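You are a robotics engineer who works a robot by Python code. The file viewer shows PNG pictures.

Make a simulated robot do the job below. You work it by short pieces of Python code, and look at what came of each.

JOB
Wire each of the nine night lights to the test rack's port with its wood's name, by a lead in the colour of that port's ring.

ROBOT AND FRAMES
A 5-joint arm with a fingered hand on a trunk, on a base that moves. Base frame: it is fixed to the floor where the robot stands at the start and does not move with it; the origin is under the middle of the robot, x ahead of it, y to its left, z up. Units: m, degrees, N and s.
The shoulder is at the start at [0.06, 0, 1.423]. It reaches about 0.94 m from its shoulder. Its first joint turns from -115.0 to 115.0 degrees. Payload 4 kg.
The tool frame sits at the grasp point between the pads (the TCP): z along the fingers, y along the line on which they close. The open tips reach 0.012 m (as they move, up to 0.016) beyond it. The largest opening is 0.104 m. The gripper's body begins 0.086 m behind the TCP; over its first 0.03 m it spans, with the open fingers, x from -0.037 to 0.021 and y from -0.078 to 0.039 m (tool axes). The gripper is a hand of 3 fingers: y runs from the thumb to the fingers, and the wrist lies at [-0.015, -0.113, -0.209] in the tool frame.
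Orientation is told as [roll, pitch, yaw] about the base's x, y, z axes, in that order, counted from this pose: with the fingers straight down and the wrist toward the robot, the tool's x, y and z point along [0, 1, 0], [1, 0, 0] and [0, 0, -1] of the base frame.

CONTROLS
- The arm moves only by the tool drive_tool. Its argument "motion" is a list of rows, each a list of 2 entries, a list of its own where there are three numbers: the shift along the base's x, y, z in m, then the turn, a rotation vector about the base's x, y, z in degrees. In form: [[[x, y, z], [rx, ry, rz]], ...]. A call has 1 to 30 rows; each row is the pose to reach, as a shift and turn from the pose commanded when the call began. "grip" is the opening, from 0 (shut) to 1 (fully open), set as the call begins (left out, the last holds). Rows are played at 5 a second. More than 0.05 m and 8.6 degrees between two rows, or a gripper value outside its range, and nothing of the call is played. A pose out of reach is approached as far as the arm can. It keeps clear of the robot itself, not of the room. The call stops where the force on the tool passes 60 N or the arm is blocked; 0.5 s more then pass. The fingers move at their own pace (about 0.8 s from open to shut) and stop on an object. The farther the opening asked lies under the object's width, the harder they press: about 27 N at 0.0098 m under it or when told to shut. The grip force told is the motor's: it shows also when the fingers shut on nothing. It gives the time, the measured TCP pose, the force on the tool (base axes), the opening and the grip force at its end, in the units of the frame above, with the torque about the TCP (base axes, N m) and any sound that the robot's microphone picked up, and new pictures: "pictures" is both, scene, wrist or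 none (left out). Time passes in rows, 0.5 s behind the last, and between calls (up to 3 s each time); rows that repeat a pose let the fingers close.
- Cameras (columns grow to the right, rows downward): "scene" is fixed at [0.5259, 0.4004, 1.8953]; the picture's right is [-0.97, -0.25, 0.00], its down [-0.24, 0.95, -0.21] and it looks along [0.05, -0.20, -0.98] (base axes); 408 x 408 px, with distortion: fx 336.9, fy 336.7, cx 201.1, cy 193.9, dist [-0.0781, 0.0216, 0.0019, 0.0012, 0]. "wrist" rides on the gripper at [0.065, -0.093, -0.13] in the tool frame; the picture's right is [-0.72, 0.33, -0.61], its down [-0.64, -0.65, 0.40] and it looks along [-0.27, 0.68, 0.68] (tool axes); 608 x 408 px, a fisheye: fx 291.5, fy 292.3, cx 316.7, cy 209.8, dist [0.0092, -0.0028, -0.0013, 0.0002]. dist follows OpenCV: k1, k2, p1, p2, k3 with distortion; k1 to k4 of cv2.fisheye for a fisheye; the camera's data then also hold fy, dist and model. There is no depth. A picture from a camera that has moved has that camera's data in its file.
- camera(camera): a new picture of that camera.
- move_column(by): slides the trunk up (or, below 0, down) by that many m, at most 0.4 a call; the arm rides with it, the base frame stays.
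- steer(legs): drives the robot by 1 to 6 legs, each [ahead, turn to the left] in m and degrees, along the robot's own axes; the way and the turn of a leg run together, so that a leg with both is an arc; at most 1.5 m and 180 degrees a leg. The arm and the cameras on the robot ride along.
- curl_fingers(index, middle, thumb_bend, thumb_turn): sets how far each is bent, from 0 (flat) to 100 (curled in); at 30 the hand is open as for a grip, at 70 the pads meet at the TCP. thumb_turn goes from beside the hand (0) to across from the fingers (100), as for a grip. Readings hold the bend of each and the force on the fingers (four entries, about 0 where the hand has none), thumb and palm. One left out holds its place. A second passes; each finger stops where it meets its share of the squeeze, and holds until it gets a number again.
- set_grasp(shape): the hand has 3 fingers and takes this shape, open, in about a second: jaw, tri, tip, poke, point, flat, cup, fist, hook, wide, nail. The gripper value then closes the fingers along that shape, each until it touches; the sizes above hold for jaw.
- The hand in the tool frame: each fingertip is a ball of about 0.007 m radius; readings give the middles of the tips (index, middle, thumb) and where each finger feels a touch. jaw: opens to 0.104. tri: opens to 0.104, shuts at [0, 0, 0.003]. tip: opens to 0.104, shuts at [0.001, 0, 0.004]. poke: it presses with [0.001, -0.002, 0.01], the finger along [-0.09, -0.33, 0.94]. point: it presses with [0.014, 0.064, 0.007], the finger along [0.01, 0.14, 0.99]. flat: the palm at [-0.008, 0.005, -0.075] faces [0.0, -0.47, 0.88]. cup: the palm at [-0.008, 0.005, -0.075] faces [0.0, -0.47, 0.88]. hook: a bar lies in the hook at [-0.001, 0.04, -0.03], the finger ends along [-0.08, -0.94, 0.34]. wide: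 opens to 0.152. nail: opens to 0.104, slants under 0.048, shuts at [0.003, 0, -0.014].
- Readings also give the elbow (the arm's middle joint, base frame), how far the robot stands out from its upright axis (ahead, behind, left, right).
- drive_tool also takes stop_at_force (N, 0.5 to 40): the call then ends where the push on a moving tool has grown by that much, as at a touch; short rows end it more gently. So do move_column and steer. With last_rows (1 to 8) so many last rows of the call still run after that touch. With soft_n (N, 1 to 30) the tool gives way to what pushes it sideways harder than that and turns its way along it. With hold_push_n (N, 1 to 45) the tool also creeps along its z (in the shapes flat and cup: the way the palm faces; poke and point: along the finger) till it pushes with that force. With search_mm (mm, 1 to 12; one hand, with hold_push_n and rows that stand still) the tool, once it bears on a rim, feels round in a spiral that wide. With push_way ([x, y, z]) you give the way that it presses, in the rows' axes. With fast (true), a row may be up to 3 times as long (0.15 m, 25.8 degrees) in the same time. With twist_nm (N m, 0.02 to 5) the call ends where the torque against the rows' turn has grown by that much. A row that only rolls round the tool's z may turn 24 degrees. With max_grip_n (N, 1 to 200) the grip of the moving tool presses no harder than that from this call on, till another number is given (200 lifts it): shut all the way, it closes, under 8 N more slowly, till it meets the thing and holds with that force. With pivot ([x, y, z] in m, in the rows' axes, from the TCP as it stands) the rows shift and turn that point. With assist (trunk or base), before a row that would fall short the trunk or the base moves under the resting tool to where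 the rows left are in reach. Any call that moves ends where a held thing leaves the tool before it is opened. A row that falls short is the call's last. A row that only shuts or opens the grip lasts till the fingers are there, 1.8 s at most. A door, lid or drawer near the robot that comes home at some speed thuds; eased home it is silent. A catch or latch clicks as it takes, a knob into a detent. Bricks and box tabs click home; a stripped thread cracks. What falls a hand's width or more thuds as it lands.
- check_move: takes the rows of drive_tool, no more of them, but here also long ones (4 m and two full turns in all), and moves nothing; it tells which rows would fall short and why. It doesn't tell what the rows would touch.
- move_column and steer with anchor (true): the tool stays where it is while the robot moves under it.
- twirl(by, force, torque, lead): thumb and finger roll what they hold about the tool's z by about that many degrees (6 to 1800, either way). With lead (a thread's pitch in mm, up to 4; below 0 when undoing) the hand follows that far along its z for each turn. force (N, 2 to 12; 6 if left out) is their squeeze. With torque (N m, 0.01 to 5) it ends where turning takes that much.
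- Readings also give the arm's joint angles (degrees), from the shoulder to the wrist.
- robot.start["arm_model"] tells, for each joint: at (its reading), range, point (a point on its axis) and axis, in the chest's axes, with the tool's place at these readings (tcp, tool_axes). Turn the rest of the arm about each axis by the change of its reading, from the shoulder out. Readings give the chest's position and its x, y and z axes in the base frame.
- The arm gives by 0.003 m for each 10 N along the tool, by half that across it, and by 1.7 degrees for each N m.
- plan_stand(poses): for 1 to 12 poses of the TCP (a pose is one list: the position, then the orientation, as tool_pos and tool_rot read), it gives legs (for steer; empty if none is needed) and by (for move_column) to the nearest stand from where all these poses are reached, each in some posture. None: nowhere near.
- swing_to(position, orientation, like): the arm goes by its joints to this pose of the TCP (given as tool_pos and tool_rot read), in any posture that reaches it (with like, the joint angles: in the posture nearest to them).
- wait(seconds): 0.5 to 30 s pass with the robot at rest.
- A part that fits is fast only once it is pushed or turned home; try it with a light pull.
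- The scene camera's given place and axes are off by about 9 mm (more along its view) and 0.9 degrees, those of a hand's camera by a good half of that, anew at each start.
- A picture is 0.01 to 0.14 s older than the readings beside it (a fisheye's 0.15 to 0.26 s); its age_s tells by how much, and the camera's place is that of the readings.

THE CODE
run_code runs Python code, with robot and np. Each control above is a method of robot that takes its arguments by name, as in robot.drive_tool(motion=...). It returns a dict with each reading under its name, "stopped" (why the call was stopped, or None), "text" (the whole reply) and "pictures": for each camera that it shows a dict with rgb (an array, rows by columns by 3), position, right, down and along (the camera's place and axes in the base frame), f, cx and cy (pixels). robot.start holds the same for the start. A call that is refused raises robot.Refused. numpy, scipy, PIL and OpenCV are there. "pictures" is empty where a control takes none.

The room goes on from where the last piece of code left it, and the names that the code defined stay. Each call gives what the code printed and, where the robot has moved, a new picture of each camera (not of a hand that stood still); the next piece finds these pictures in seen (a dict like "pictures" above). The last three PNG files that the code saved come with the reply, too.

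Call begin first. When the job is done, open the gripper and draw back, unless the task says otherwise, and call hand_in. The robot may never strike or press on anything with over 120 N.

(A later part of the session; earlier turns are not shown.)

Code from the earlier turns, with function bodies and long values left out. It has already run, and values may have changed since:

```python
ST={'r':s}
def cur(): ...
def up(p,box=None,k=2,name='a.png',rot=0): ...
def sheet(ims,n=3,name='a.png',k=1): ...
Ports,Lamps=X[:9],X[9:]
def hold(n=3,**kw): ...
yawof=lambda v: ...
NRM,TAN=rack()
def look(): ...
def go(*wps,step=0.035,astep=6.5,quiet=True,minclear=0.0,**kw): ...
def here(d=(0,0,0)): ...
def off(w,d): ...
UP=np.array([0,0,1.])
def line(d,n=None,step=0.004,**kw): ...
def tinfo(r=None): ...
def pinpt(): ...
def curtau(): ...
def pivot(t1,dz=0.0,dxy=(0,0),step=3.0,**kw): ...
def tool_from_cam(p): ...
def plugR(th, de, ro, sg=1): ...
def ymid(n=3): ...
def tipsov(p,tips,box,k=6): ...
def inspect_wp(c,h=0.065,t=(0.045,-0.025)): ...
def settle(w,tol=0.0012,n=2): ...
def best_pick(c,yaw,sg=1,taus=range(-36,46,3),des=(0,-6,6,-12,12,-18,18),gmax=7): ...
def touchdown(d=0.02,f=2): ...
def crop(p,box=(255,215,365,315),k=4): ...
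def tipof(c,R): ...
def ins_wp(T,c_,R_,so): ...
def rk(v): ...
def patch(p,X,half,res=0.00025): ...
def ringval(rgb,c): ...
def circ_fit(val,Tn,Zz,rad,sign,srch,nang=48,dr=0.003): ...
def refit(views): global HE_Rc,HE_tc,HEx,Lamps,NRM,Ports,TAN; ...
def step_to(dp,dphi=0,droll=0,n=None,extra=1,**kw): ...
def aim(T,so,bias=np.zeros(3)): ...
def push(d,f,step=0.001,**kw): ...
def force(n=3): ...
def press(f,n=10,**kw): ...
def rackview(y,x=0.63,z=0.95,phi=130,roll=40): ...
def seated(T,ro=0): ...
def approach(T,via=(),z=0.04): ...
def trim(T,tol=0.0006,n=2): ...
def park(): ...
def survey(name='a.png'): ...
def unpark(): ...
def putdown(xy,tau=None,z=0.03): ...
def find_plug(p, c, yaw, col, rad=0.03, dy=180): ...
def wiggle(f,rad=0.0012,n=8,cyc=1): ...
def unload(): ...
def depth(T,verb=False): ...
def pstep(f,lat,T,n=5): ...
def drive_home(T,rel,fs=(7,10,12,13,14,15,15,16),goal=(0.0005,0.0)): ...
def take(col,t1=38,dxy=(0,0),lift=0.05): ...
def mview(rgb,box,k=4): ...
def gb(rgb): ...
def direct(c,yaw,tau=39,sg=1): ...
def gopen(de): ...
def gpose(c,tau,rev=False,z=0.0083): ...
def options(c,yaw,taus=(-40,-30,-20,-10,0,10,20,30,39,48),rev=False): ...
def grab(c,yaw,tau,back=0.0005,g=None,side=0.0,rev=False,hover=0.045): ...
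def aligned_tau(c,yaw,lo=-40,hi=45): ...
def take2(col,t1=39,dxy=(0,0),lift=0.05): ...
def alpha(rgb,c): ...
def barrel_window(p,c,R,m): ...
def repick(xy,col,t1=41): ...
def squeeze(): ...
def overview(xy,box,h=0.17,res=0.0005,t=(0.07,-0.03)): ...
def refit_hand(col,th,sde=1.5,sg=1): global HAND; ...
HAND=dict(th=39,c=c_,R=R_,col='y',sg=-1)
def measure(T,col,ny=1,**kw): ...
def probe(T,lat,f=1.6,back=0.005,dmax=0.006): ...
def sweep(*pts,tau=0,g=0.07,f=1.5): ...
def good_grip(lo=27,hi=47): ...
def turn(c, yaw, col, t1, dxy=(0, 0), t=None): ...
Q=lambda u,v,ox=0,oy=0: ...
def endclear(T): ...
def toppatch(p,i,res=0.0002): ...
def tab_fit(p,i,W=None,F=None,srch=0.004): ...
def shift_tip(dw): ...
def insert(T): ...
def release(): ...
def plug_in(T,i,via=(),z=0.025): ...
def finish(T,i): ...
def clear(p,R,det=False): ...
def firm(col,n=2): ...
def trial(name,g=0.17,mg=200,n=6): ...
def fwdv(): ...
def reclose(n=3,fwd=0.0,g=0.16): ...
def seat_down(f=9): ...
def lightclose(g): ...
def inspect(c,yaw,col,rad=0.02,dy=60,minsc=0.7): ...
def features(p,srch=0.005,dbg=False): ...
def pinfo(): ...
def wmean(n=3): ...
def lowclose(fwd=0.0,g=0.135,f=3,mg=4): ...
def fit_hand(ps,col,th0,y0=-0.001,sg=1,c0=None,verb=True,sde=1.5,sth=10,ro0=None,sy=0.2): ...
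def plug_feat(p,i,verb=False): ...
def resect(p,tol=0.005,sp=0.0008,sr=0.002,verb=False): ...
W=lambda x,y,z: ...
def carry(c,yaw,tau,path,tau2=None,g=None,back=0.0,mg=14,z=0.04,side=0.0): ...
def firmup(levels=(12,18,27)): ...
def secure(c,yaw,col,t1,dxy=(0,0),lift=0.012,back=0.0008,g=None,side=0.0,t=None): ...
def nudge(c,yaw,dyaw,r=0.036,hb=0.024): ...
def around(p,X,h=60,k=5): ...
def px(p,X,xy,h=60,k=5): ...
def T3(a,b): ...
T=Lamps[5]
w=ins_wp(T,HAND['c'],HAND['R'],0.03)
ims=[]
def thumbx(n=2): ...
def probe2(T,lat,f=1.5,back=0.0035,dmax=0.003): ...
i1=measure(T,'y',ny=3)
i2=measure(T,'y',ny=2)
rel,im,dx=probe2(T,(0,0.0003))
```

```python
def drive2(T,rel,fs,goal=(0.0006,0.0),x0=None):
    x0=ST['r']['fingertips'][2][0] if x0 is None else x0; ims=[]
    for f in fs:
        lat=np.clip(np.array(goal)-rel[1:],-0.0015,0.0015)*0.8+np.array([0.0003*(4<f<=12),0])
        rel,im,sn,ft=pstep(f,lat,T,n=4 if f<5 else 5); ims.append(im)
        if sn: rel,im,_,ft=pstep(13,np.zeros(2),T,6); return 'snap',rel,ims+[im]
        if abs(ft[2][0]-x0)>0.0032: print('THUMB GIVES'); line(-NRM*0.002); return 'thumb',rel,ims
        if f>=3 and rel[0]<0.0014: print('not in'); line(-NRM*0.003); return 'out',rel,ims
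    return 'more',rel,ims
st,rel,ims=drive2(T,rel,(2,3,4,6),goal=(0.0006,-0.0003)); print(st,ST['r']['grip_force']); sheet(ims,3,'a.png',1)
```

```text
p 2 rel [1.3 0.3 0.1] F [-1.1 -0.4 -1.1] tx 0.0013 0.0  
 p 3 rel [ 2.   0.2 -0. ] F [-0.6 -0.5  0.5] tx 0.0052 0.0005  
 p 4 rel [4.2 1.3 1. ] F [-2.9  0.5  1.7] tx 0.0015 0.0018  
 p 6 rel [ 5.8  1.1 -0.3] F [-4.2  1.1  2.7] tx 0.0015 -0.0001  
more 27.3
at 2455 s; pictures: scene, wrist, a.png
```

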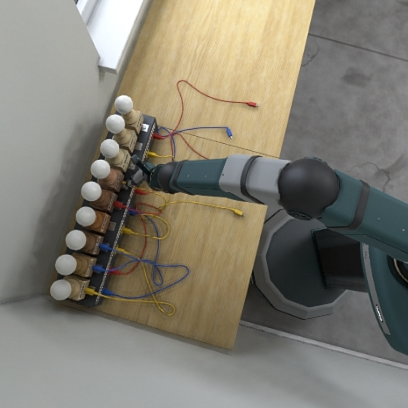

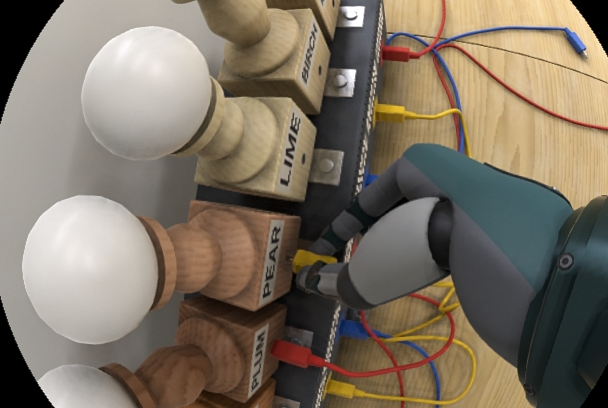

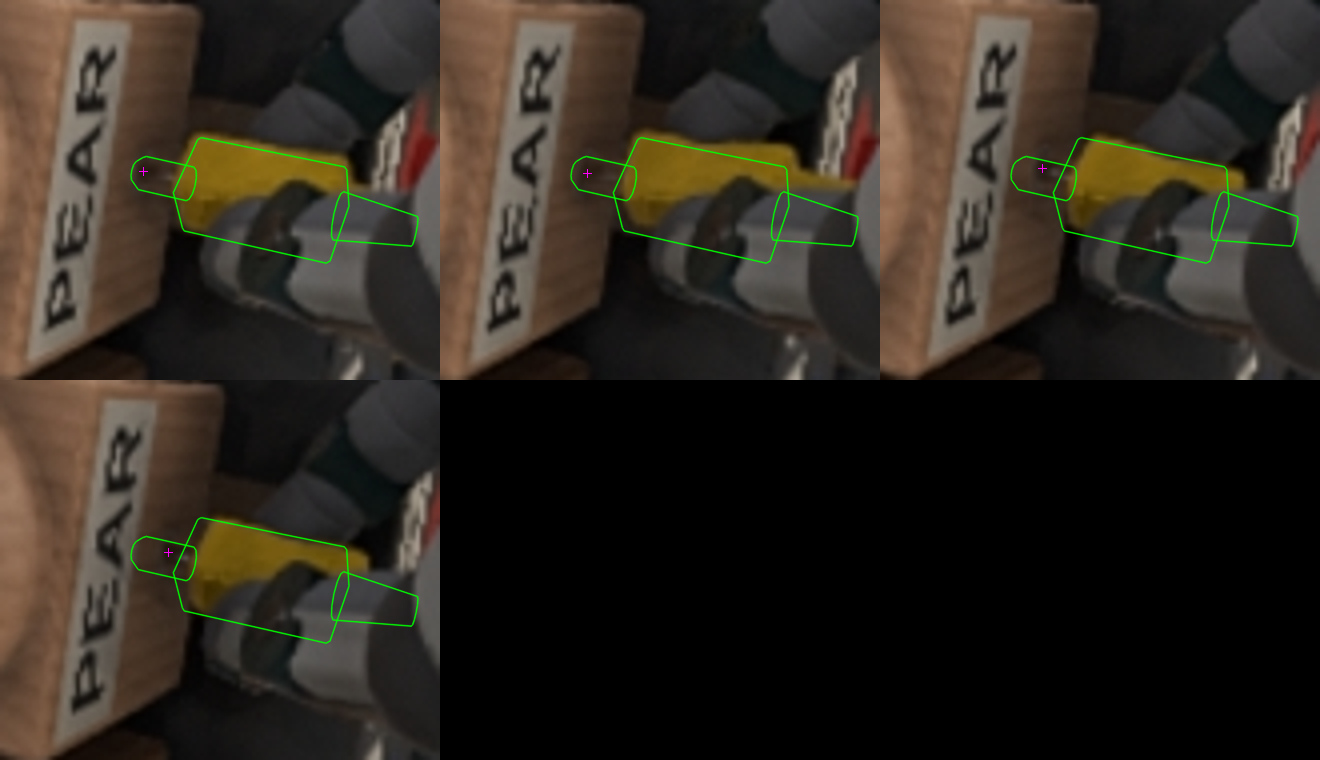

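```python
st,rel,ims=drive2(T,rel,(8,10,12,13,14,15,15),goal=(0.0006,0.0004)); print(st); unload(); sheet(ims[-6:],3,'a.png',1)
```

```text
p 8 rel [7.2 0.8 0.2] F [-6.6 -0.3  2. ] tx 0.0015 -0.0001  
 p 10 rel [7.8 0.7 0.2] F [-8.8  0.9  1.6] tx 0.0015 -0.0001  
 p 12 rel [8.5 1.1 0.1] F [-12.   -0.1   2.2] tx 0.0015 -0.0001  
 p 13 rel [12.3  0.6  0.7] F [-11.5  -0.6   3.5] tx 0.0015 -0.0001  snap
 p 13 rel [12.5  0.4  0.5] F [-11.7   0.8   2.2] tx 0.0015 -0.0001  
snap
unloaded [ 0.3  0.2 -0.1]
at 2470 s; pictures: scene, wrist, a.png
```

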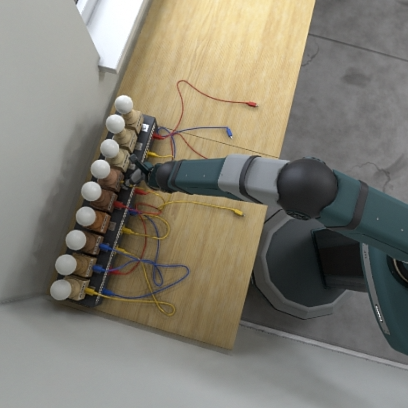

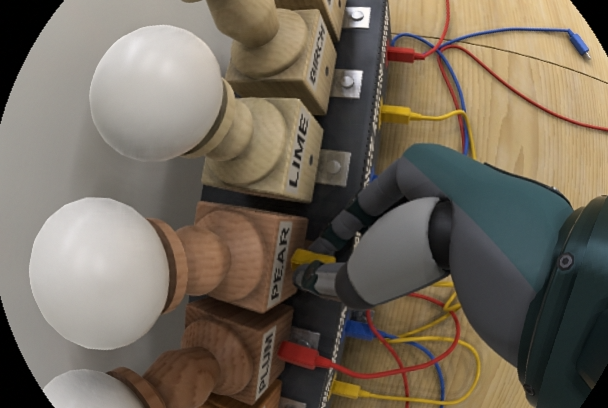

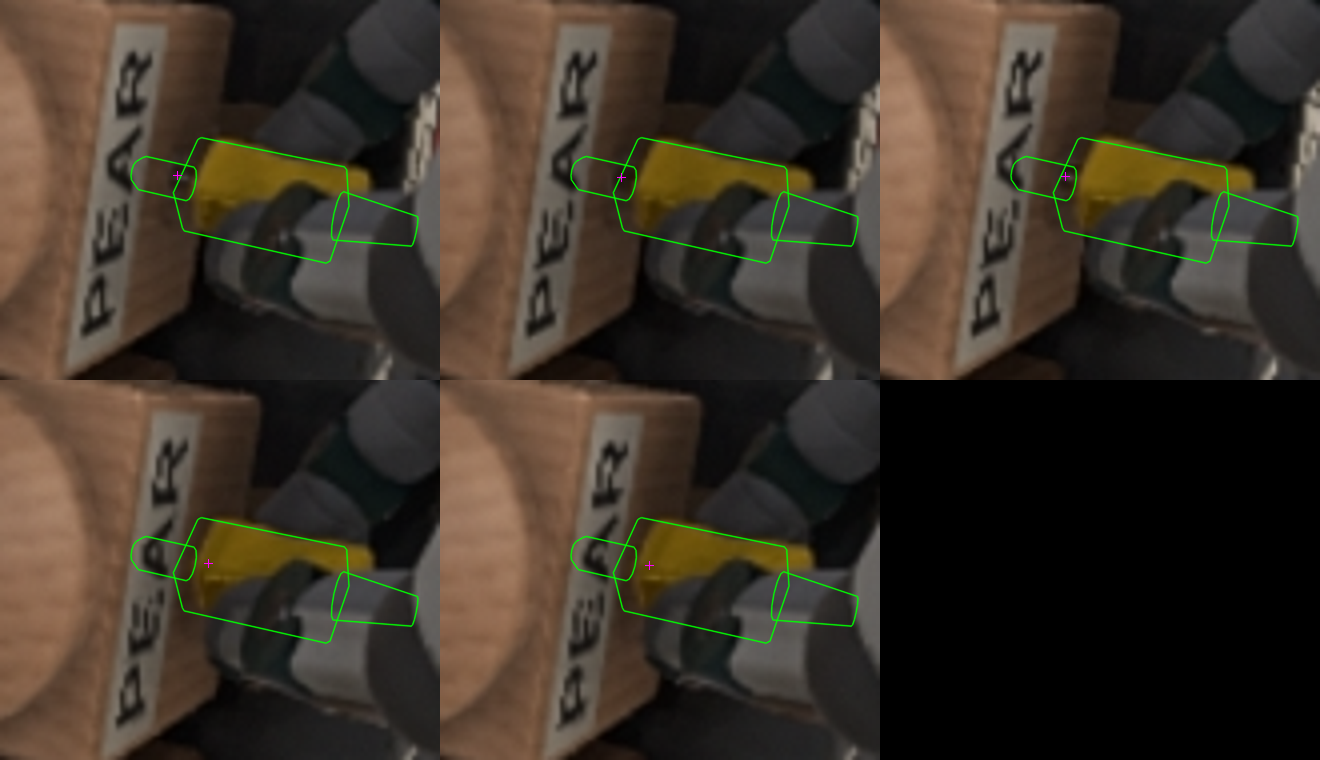

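```python
def release():
    hold(4,grip=0.14,max_grip_n=200); z=cur()[1][:,2]; line(-NRM*0.002-z*0.004,step=0.003); line(-z*0.012,step=0.004); line(-z*0.02,step=0.006,grip=0.21); go(here(-NRM*0.03+UP*0.03))
release(); im=finish(T,14); up(im,None,1,'a.png')
img,pr=overview(np.array([0.54,0.19,0]),(0.36,0.80,0.0,0.42),h=0.15,res=0.0005); up(img,None,1,'b.png')
```

```text
at 2482 s; pictures: scene, wrist, a.png, b.png
```

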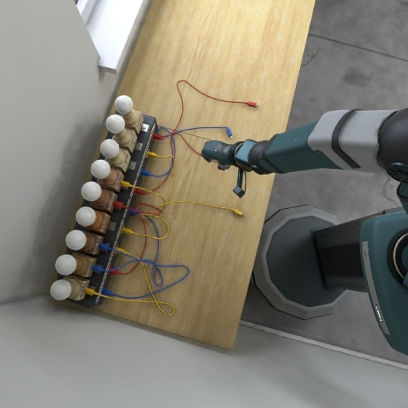

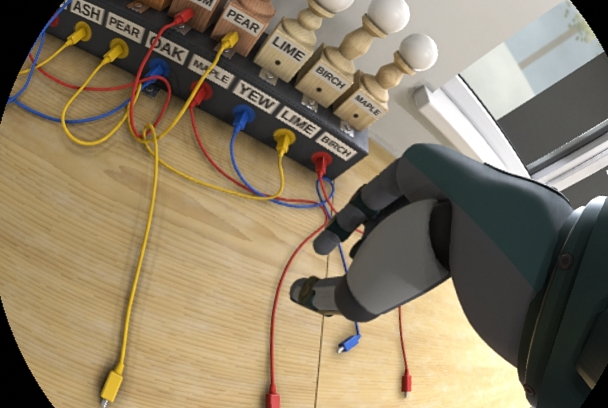

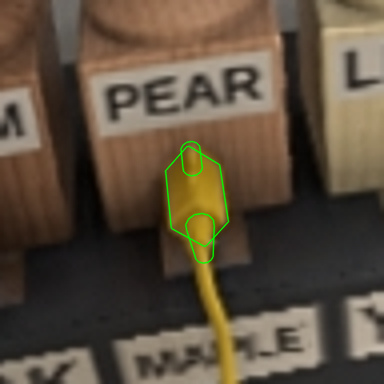

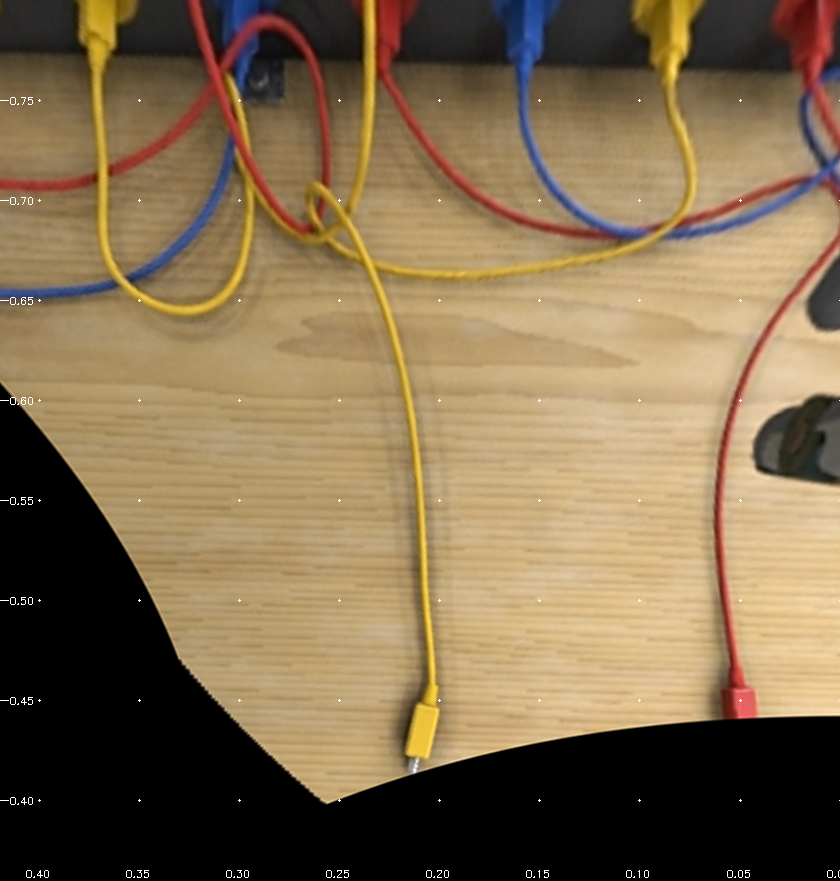

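```python
c,yaw,p=inspect(np.array([0.434,0.208,0]),169,'y',0.012,25)
c2,y2=nudge(c,yaw,-100)
c,yaw,p=inspect(c2,y2+15,'y',0.04,80); print(options(c,yaw)); up(p,None,1.5,'a.png')
```

```text
plug [0.437  0.208  0.8257] 167.8 d-psi 178 score 0.97 rms 0.14
[[0.424 0.187]
 [0.425 0.2  ]
 [0.426 0.212]
 [0.43  0.223]
 [0.438 0.231]
 [0.449 0.237]
 [0.461 0.239]]
sweep h 7.9
plug [0.4456 0.2558 0.8257] 155.3 d-psi 158 score 0.98 rms 0.07
[(-40, 24, np.True_, 0.009), (-30, 32, np.True_, 0.01), (-20, 42, np.True_, 0.011), (-10, 55, np.True_, 0.012), (0, 70, np.True_, 0.012), (10, 84, np.True_, 0.012), (20, 97, np.True_, 0.011), (30, 107, np.True_, 0.01), (39, 113, np.True_, 0.009), (48, 118, np.True_, 0.008)]
at 2501 s; pictures: scene, wrist, a.png
```

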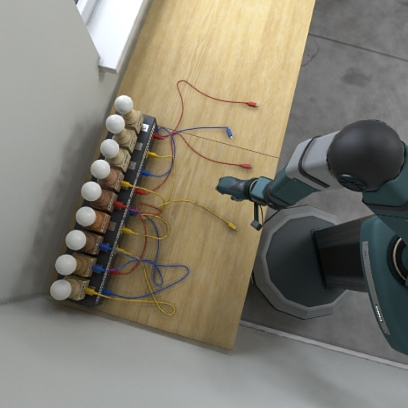

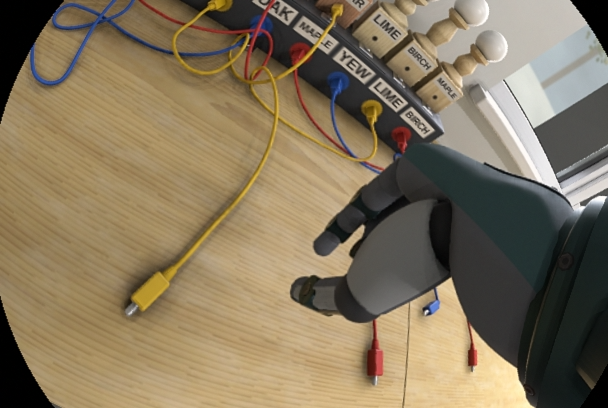

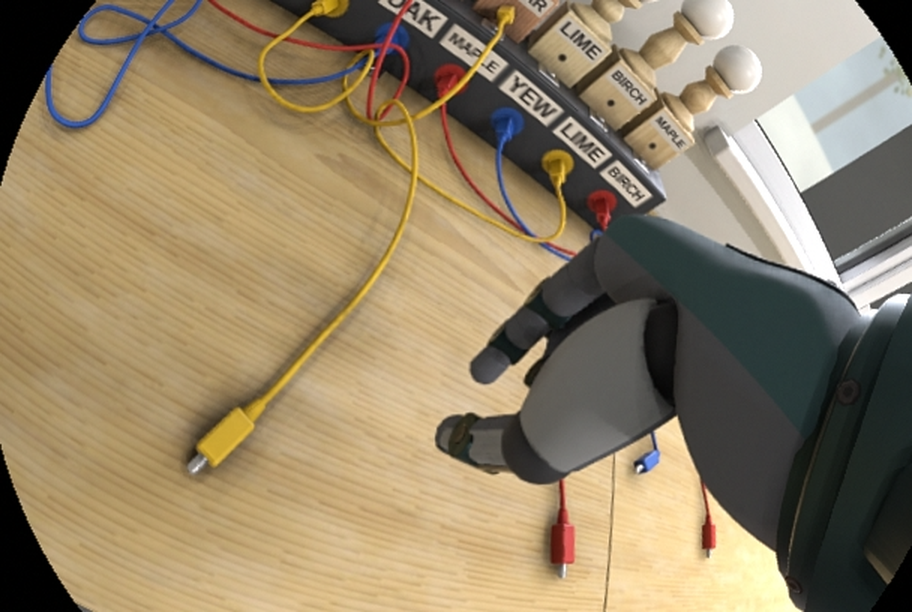

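```python
def lead(c,yaw,col,steps,t=None,back=-0.001):
    t=aligned_tau(c,yaw) if t is None else t; h=grab(c,yaw,t,back=back); assert h<0.0112
    line(UP*0.0003); hold(9,grip=0.0,max_grip_n=6); hold(1,grip=0.0,max_grip_n=4.5); r=ST['r']; print('light',r['width'],r['finger forces'][0]); ims=[crop(look())]
    for i,(t1,dxy) in enumerate(steps):
        if abs(t1-curtau())>4: pivot(t1,0.0004*(i==0),dxy,step=min(3.0,abs(t1-curtau())/max(1,np.hypot(*dxy)/0.005)))
        else: line(np.r_[dxy,0],step=0.005)
        ims.append(crop(look())); print(t1,ST['r']['finger forces'][0])
    P=pinpt(); yw=yawof(np.cross(cur()[1][:,1],-UP)); hold(4,grip=0.24,max_grip_n=200); line(UP*0.03,step=0.008); sheet(ims,3,'a.png',1)
    return inspect(P,yw+15,col,0.03,80)
c,yaw,p=lead(c,yaw,'y',[(-15,(0.0,0.025)),(10,(0.02,0.025)),(40,(0.04,0.018)),(40,(0.03,0.01))],t=-38); print(options(c,yaw)); up(p,None,1.5,'b.png')
```

```text
tau -38 askew 25 touch h 6.6 xy err [ 1.7 -0.7] True
light 0.01 4.4
-15 2.4
10 2.3
40 2.0
40 1.8
plug [0.5359 0.336  0.8257] 73.5 d-psi 66 score 0.98 rms 0.08
[(-40, -67, np.True_, 0.009), (-30, -59, np.True_, 0.01), (-20, -49, np.True_, 0.011), (-10, -36, np.True_, 0.012), (0, -22, np.True_, 0.012), (10, -8, np.True_, 0.012), (20, 4, np.True_, 0.011), (30, 14, np.True_, 0.01), (39, 21, np.True_, 0.009), (48, 25, np.True_, 0.008)]
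at 2530 s; pictures: scene, wrist, a.png, b.png
```

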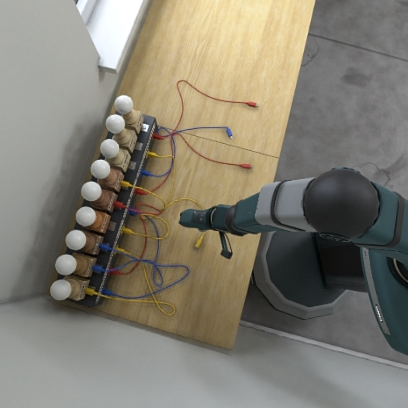

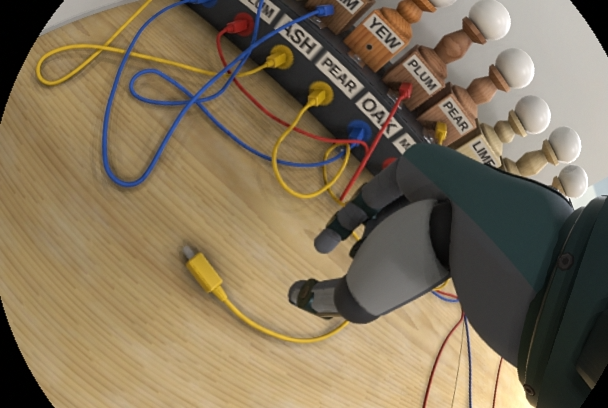

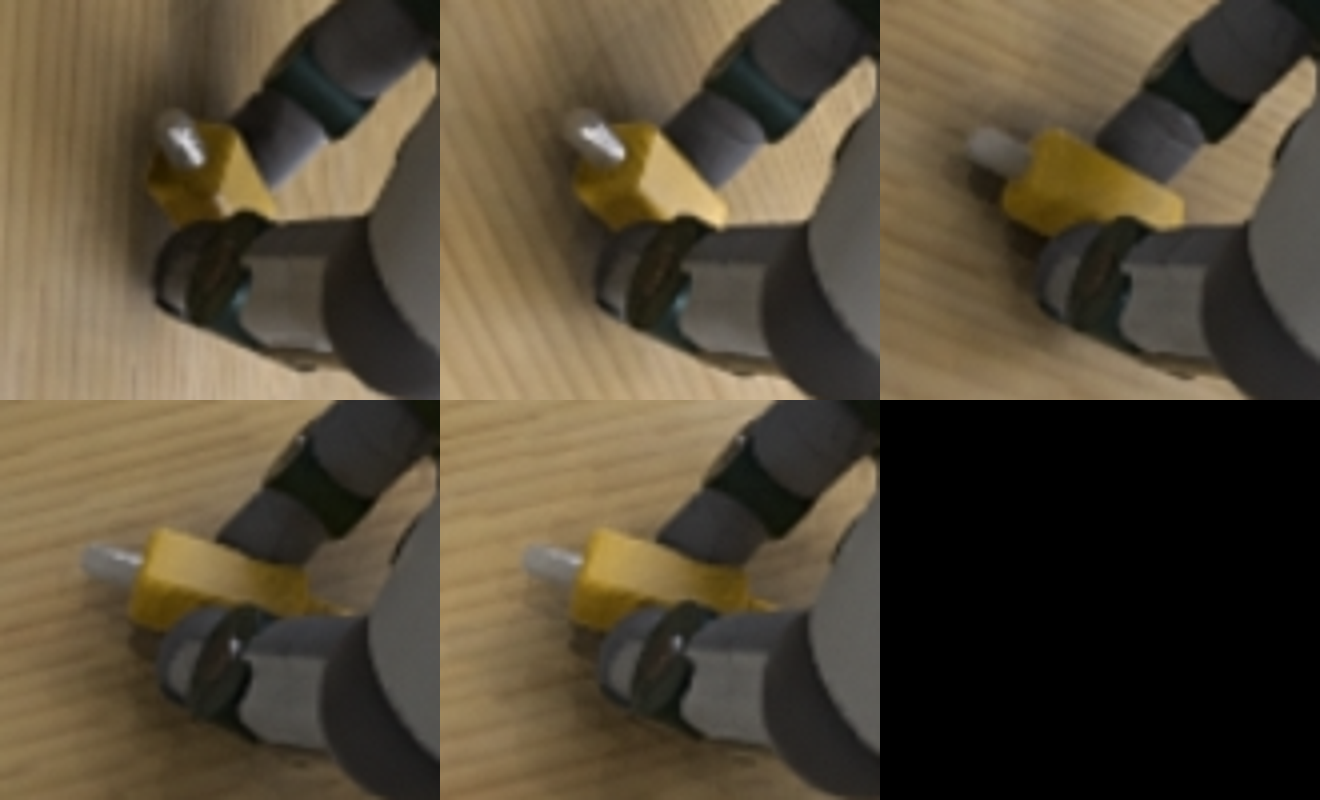

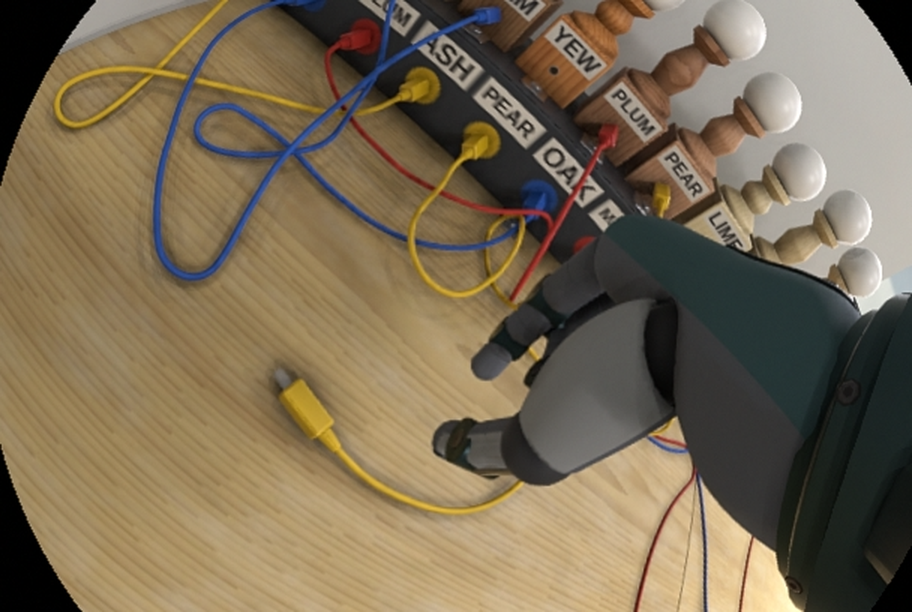

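```python
ims=secure(c,yaw,'y',39,dxy=(0.012,0.004),back=0.0003); sheet(ims,3,'a.png',1); endclear(Lamps[6])
```

```text
tau 16.338190477439774 askew 0 touch h 9.3 xy err [-0.2 -1.8] True
light 0.0094 3.2 3.1
in hand th,de,ro [36.5 -1.1 -1.2] tip [16.1  0.7 19.5] pinch fwd/up [-0.7 -3.2] rms 0.079 barrel
  sq 12 5.8 w 0.0071 sep 23.5 dx -0.6
  sq 18 7.8 w 0.0078 sep 22.6 dx 0.9
  sq 27 12.1 w 0.0082 sep 22.6 dx 0.9
in hand th,de,ro [32.1 -0.8 -2.3] tip [17.8  0.9 18.9] pinch fwd/up [-1.5 -3.6] rms 0.132 barrel
  w 0.0082 gf 11.8 ff [11.5, 0.0, 0.1, 0.0, 11.6, 0.1] tips [0.0018, 0.0106, 0.0031] [0.0009, -0.012, 0.003] touch [[0.0009, 0.0071, 0.0039], None, [0.0008, -0.0051, 0.0029]] F [-0.8, -0.6, 0.0] pos [0.5463, 0.3378, 0.8435]
[ 35.  70.  62.  23. 100.] {'table': (0.0931, 0), 'rack': (0.0076, 0), 'lamps': (0.0121, 0), 'bulbs': (0.0441, 6), 'wall': (0.4277, 12), 'plugs': (0.0476, 5)}
at 2547 s; pictures: scene, wrist, a.png
```

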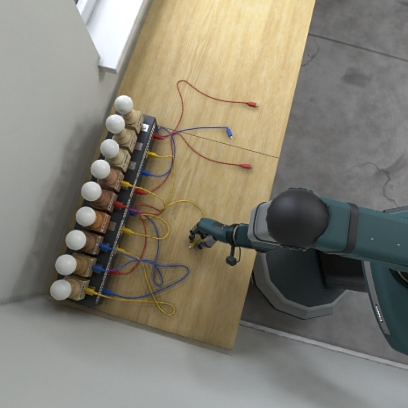

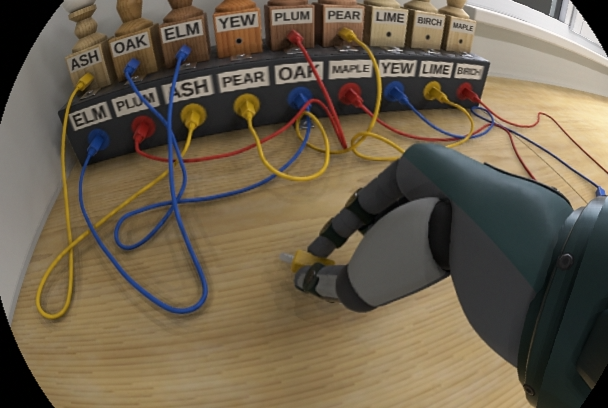

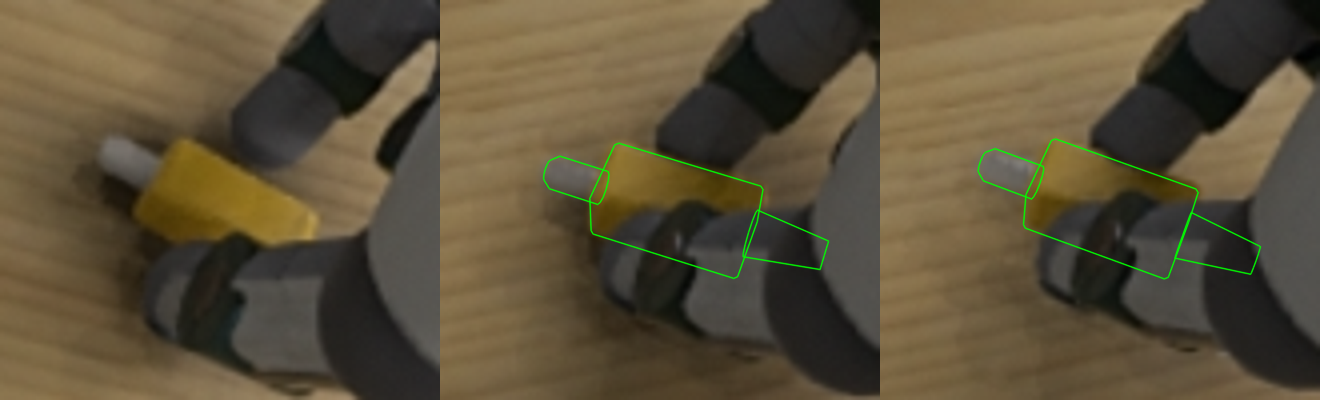

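```python
line(UP*0.025,step=0.008); ims=[refit_hand('y',33)]
go((np.array([0.55,0.27,0.89]),140,65),(np.array([0.58,0.18,0.91]),148,88),step=0.015); ims.append(refit_hand('y',33)); tinfo()
T=Lamps[6]
ims+=approach(T,via=[(np.array([0.66,0.16,0.96]),155,98)],z=0.025); tinfo(); endclear(T)
ims.append(measure(T,'y',ny=3))
rel,im,dx=probe2(T,(0,0.0003)); sheet(ims+[im],3,'a.png',1); up(look(),(255,225,325,289),10,'b.png')
```

```text
in hand th,de,ro [32.6 -0.4 -2.1] tip [17.5  1.2 19.3] pinch fwd/up [-1.5 -3.9] rms 0.125 barrel
in hand th,de,ro [32.5 -0.7 -0.4] tip [18.  -0.2 17.4] pinch fwd/up [-0.9 -2.1] rms 0.115 
  w 0.0072 gf 12.9 ff [11.2, 0.1, 0.0, 0.1, 11.2, 0.0] tips [0.0011, 0.01, 0.0035] [0.001, -0.0113, 0.0031] touch [[0.0013, 0.0057, 0.0039], None, [0.0002, -0.0059, 0.0029]] F [-0.4, -0.4, -0.9] pos [0.5805, 0.1799, 0.9109]
F [ 0.8 -0.9  0. ]
th,de [34.9 -1.4] tip rel [-12.8   2.5  -1.9] dir [ 2.3 -1.7] feat 5 shift 0.8
th,de [35.  -1.7] tip rel [-5.4  0.5  0.3] dir [0.3 0.1] feat 8 shift 2.1
  w 0.0062 gf 12.4 ff [11.7, 0.1, 0.0, 0.0, 11.7, 0.0] tips [0.0017, 0.0093, 0.0035] [0.001, -0.0113, 0.0031] touch [[0.001, 0.0061, 0.0045], None, [0.0003, -0.006, 0.0027]] F [0.2, 0.0, -0.7] pos [0.768, 0.1586, 0.9281]
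[ 35.  69.  64.  20. 103.] {'table': (0.0911, 0), 'rack': (0.0056, 0), 'lamps': (0.0127, 0), 'bulbs': (0.0465, 6), 'wall': (0.426, 12), 'plugs': (0.0474, 5)}
th,de [34.9 -1.7] tip rel [-5.4  0.5  0.4] dir [0.2 0.2] feat 8 shift 2.0
probe [0.  0.3] pre [-3.9  0.   1.4] -> [ 0.8  0.1 -0.2] stop F [-0.6  0.2 -1.4] tips 0.0017 0.001
at 2570 s; pictures: scene, wrist, a.png, b.png
```

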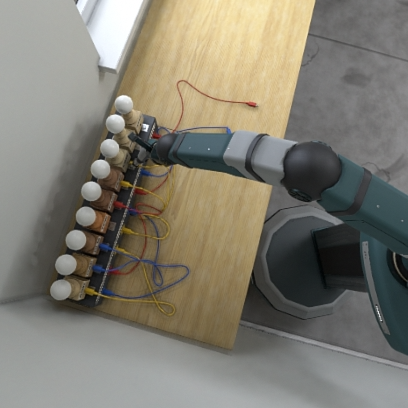

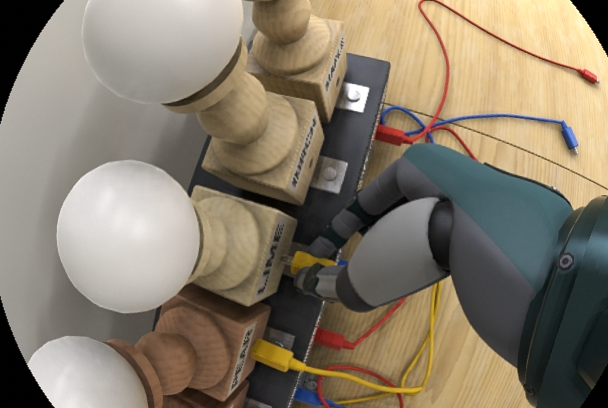

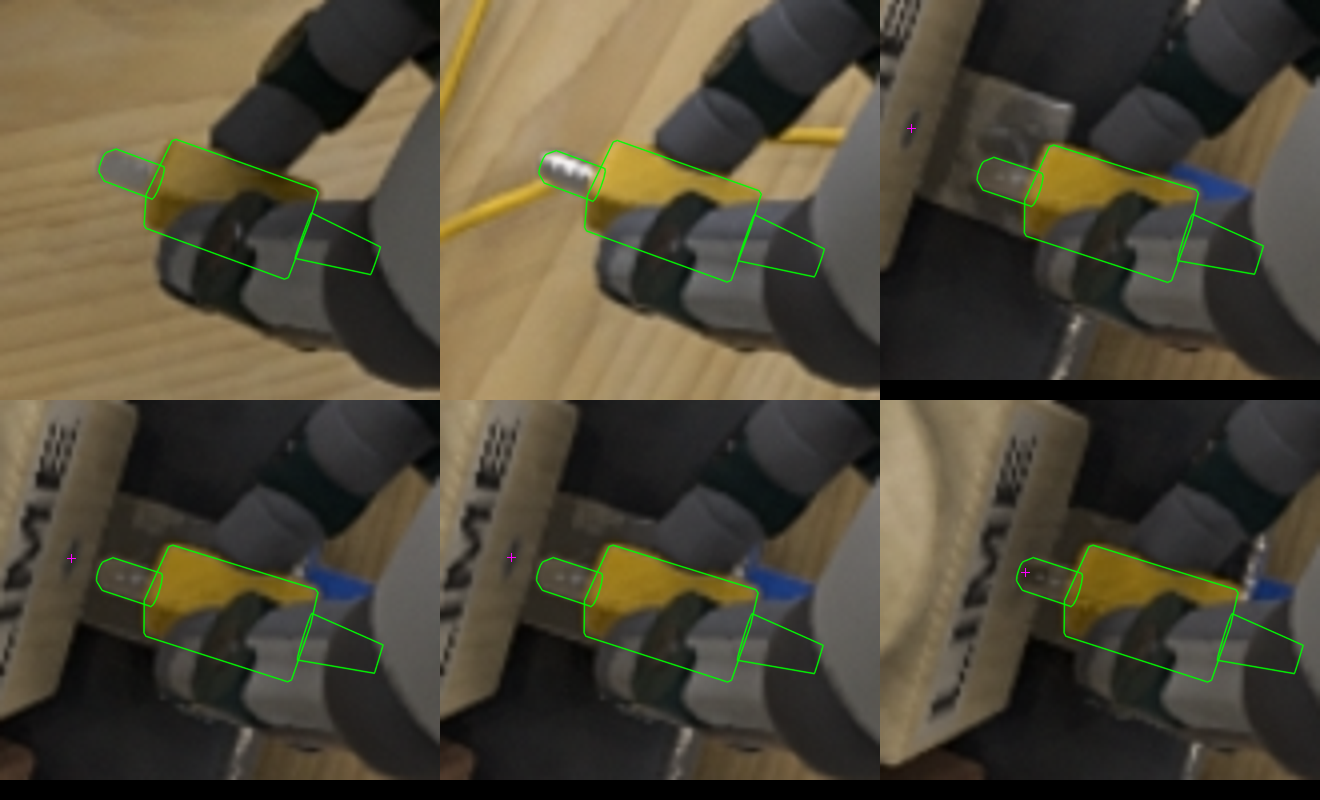

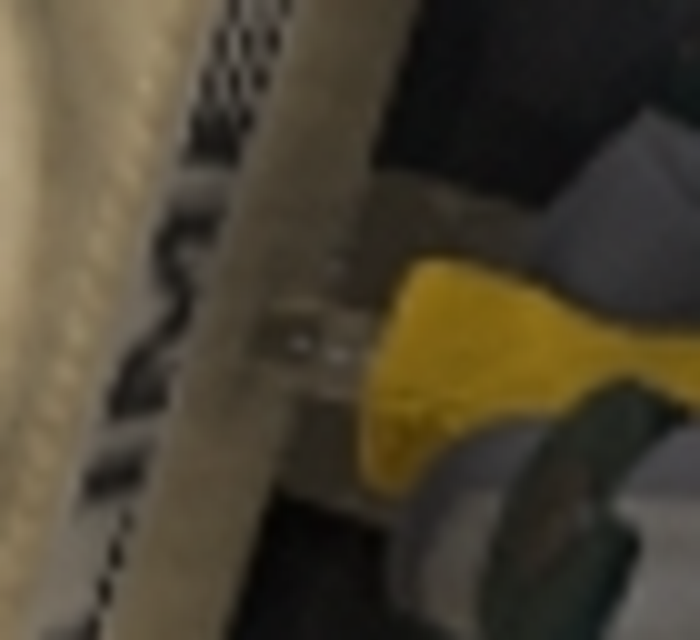

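```python
st,rel,ims=drive2(T,rel,(2,2,3,4),goal=(0.0006,0.0)); print(st,ST['r']['grip_force']); sheet(ims,3,'a.png',1)
```

```text
p 2 rel [ 2.  -0.3 -0.6] F [-1.5  0.3  0.1] tx 0.0017 -0.0003  
 p 2 rel [2.5 0.4 0.5] F [-1.6 -0.8 -0.6] tx 0.0016 0.0016  
 p 3 rel [ 3.1  0.2 -0.1] F [-3.1 -0.7  0. ] tx 0.0017 0.0016  
 p 4 rel [ 3.7  0.1 -0.1] F [-2.3  0.1  0.8] tx 0.0022 0.0016  
more 12.5
at 2577 s; pictures: scene, wrist, a.png
```

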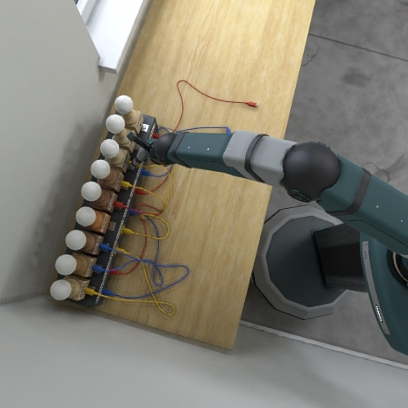

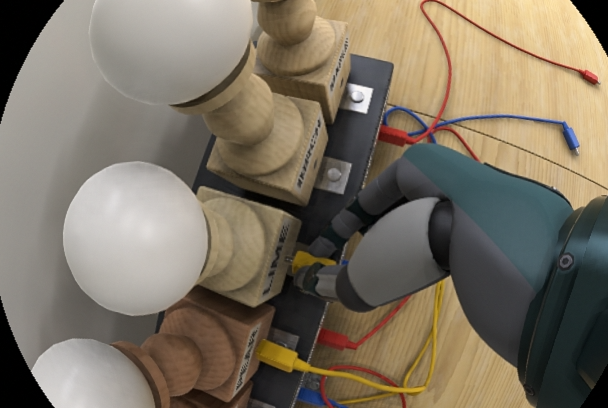

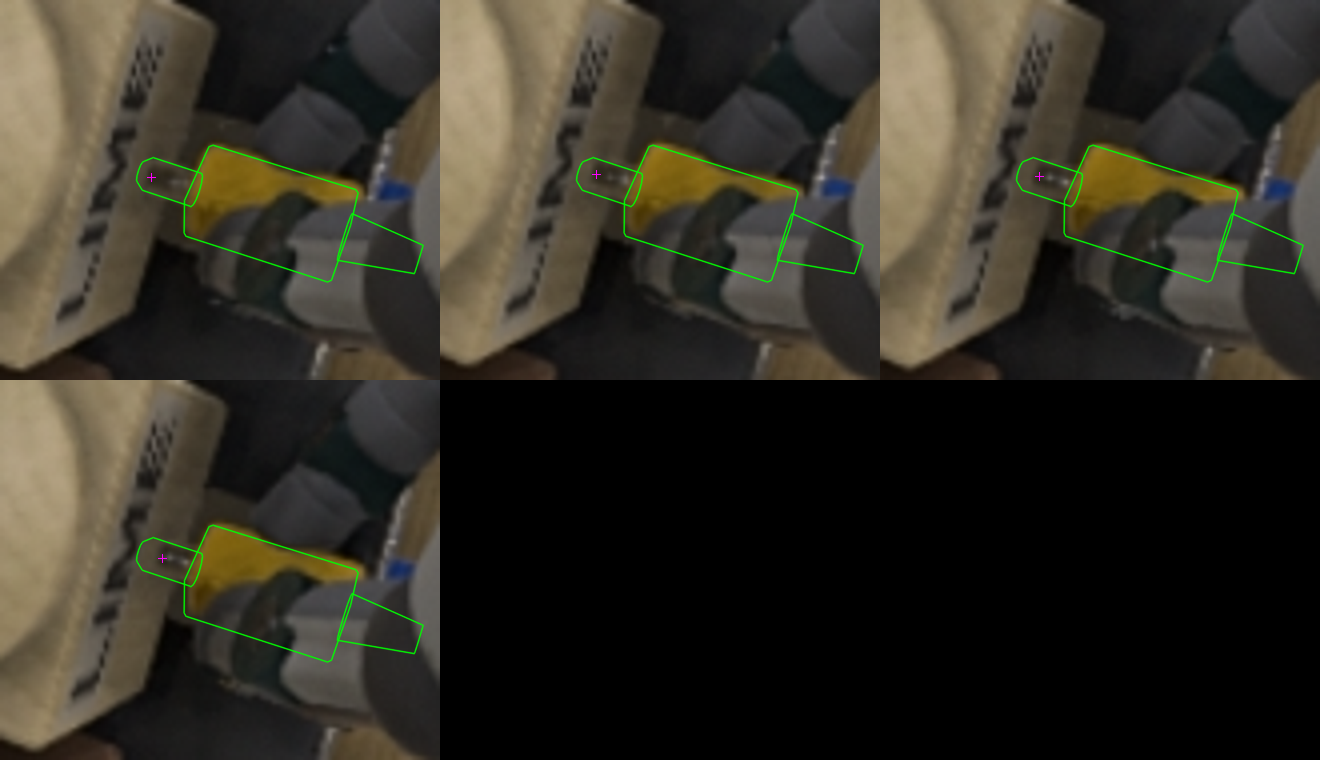

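```python
st,rel,ims=drive2(T,rel,(5,6,8,10,12,13,14,15,15),goal=(0.0006,0.0001)); print(st,ST['r']['grip_force']); unload(); ims=ims[-5:]
if st=='snap': release(); ims.append(finish(T,15))
sheet(ims,3,'a.png',1)
```

```text
p 5 rel [ 4.9  0.2 -0.4] F [-3.   0.5  1.2] tx 0.0011 0.0007  
 p 6 rel [6.3 0.8 1.1] F [-5.3 -0.1 -0.2] tx 0.0011 0.0007  
 p 8 rel [7.2 0.4 1. ] F [-8.1 -1.   1.3] tx 0.0011 0.0007  
 p 10 rel [ 7.8  0.4 -0.3] F [-9.3 -1.5  2. ] tx 0.0011 0.0007  
 p 12 rel [9.7 1.3 1.1] F [-7.8 -1.5  1.8] tx 0.0011 0.0007  
 p 13 rel [12.3  0.5 -0.5] F [-12.1   0.2   3.1] tx 0.0011 0.0007  snap
 p 13 rel [12.5  0.3 -1. ] F [-13.7   0.9   3.7] tx 0.0011 0.0007  
snap 27.0
unloaded [ 0.4  0.5 -0.1]
at 2603 s; pictures: scene, wrist, a.png
```

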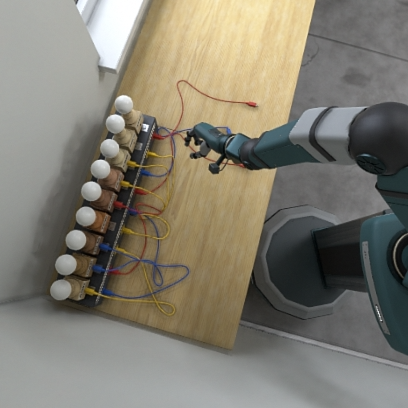

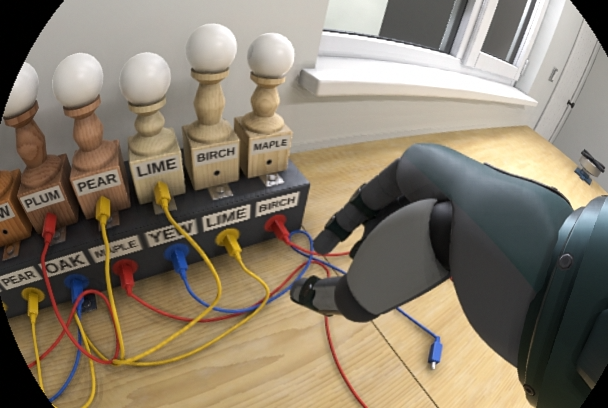

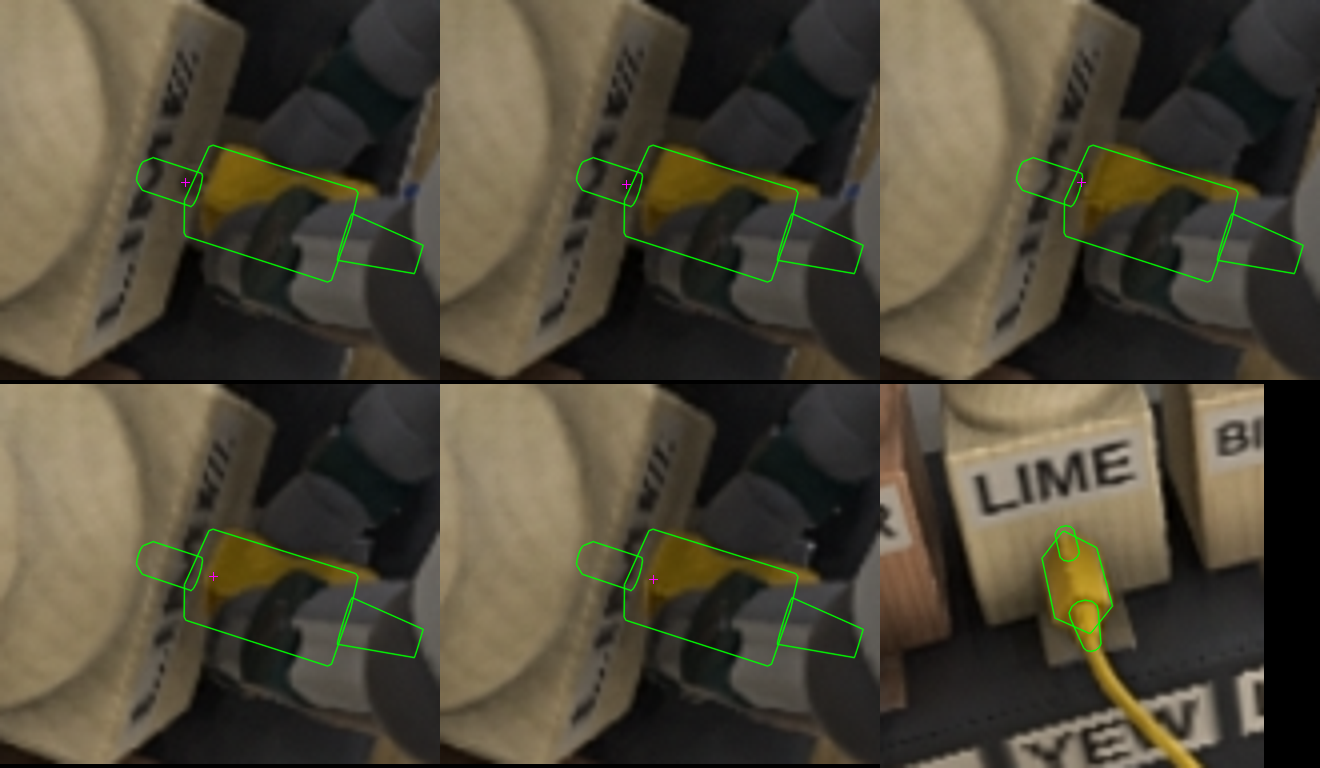

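```python
c,yaw,p=inspect(np.array([0.527,-0.05,0]),125,'b',0.015,30); print(options(c,yaw))
P,ims=carry(c,yaw,-36,[(0.50,0.04),(0.51,0.14),(0.535,0.21)],tau2=18,z=0.035); sheet(ims,3,'a.png',1)
img,pr=overview(np.array([0.58,0.15,0]),(0.42,0.80,-0.08,0.38),h=0.15,res=0.0005); up(img,None,1,'b.png')
```

```text
plug [ 0.5257 -0.0476  0.8257] 124.8 d-psi 159 score 0.98 rms 0.21
[(-40, 26, np.True_, 0.009), (-30, 34, np.True_, 0.01), (-20, 44, np.True_, 0.011), (-10, 57, np.True_, 0.012), (0, 71, np.True_, 0.012), (10, 85, np.True_, 0.012), (20, 97, np.True_, 0.011), (30, 106, np.True_, 0.01), (39, 113, np.True_, 0.009), (48, 118, np.True_, 0.008)]
tau -36 askew 29 touch h 8.1 xy err [-0.7 -0.2] True
  w 0.0072 gf 6.7 ff [4.8, 0.1, 0.0, 0.0, 4.6, 0.0] tips [0.0009, 0.009, 0.0037] [0.0005, -0.0112, 0.0032] touch [[0.0007, 0.0032, 0.0039], None, [0.0006, -0.0079, 0.0032]] F [0.2, 0.6, -0.6] pos [0.525, -0.045, 0.8398]
  w 0.0071 gf 5.7 ff [4.7, 0.1, 0.0, 0.1, 4.7, 0.0] tips [0.0009, 0.009, 0.0037] [0.0006, -0.0111, 0.0022] touch [[0.0012, 0.0036, 0.0026], None, [0.0006, -0.008, 0.0037]] F [-0.2, -0.8, 0.6] pos [0.5335, 0.2124, 0.8438]
at 2638 s; pictures: scene, wrist, a.png, b.png
```

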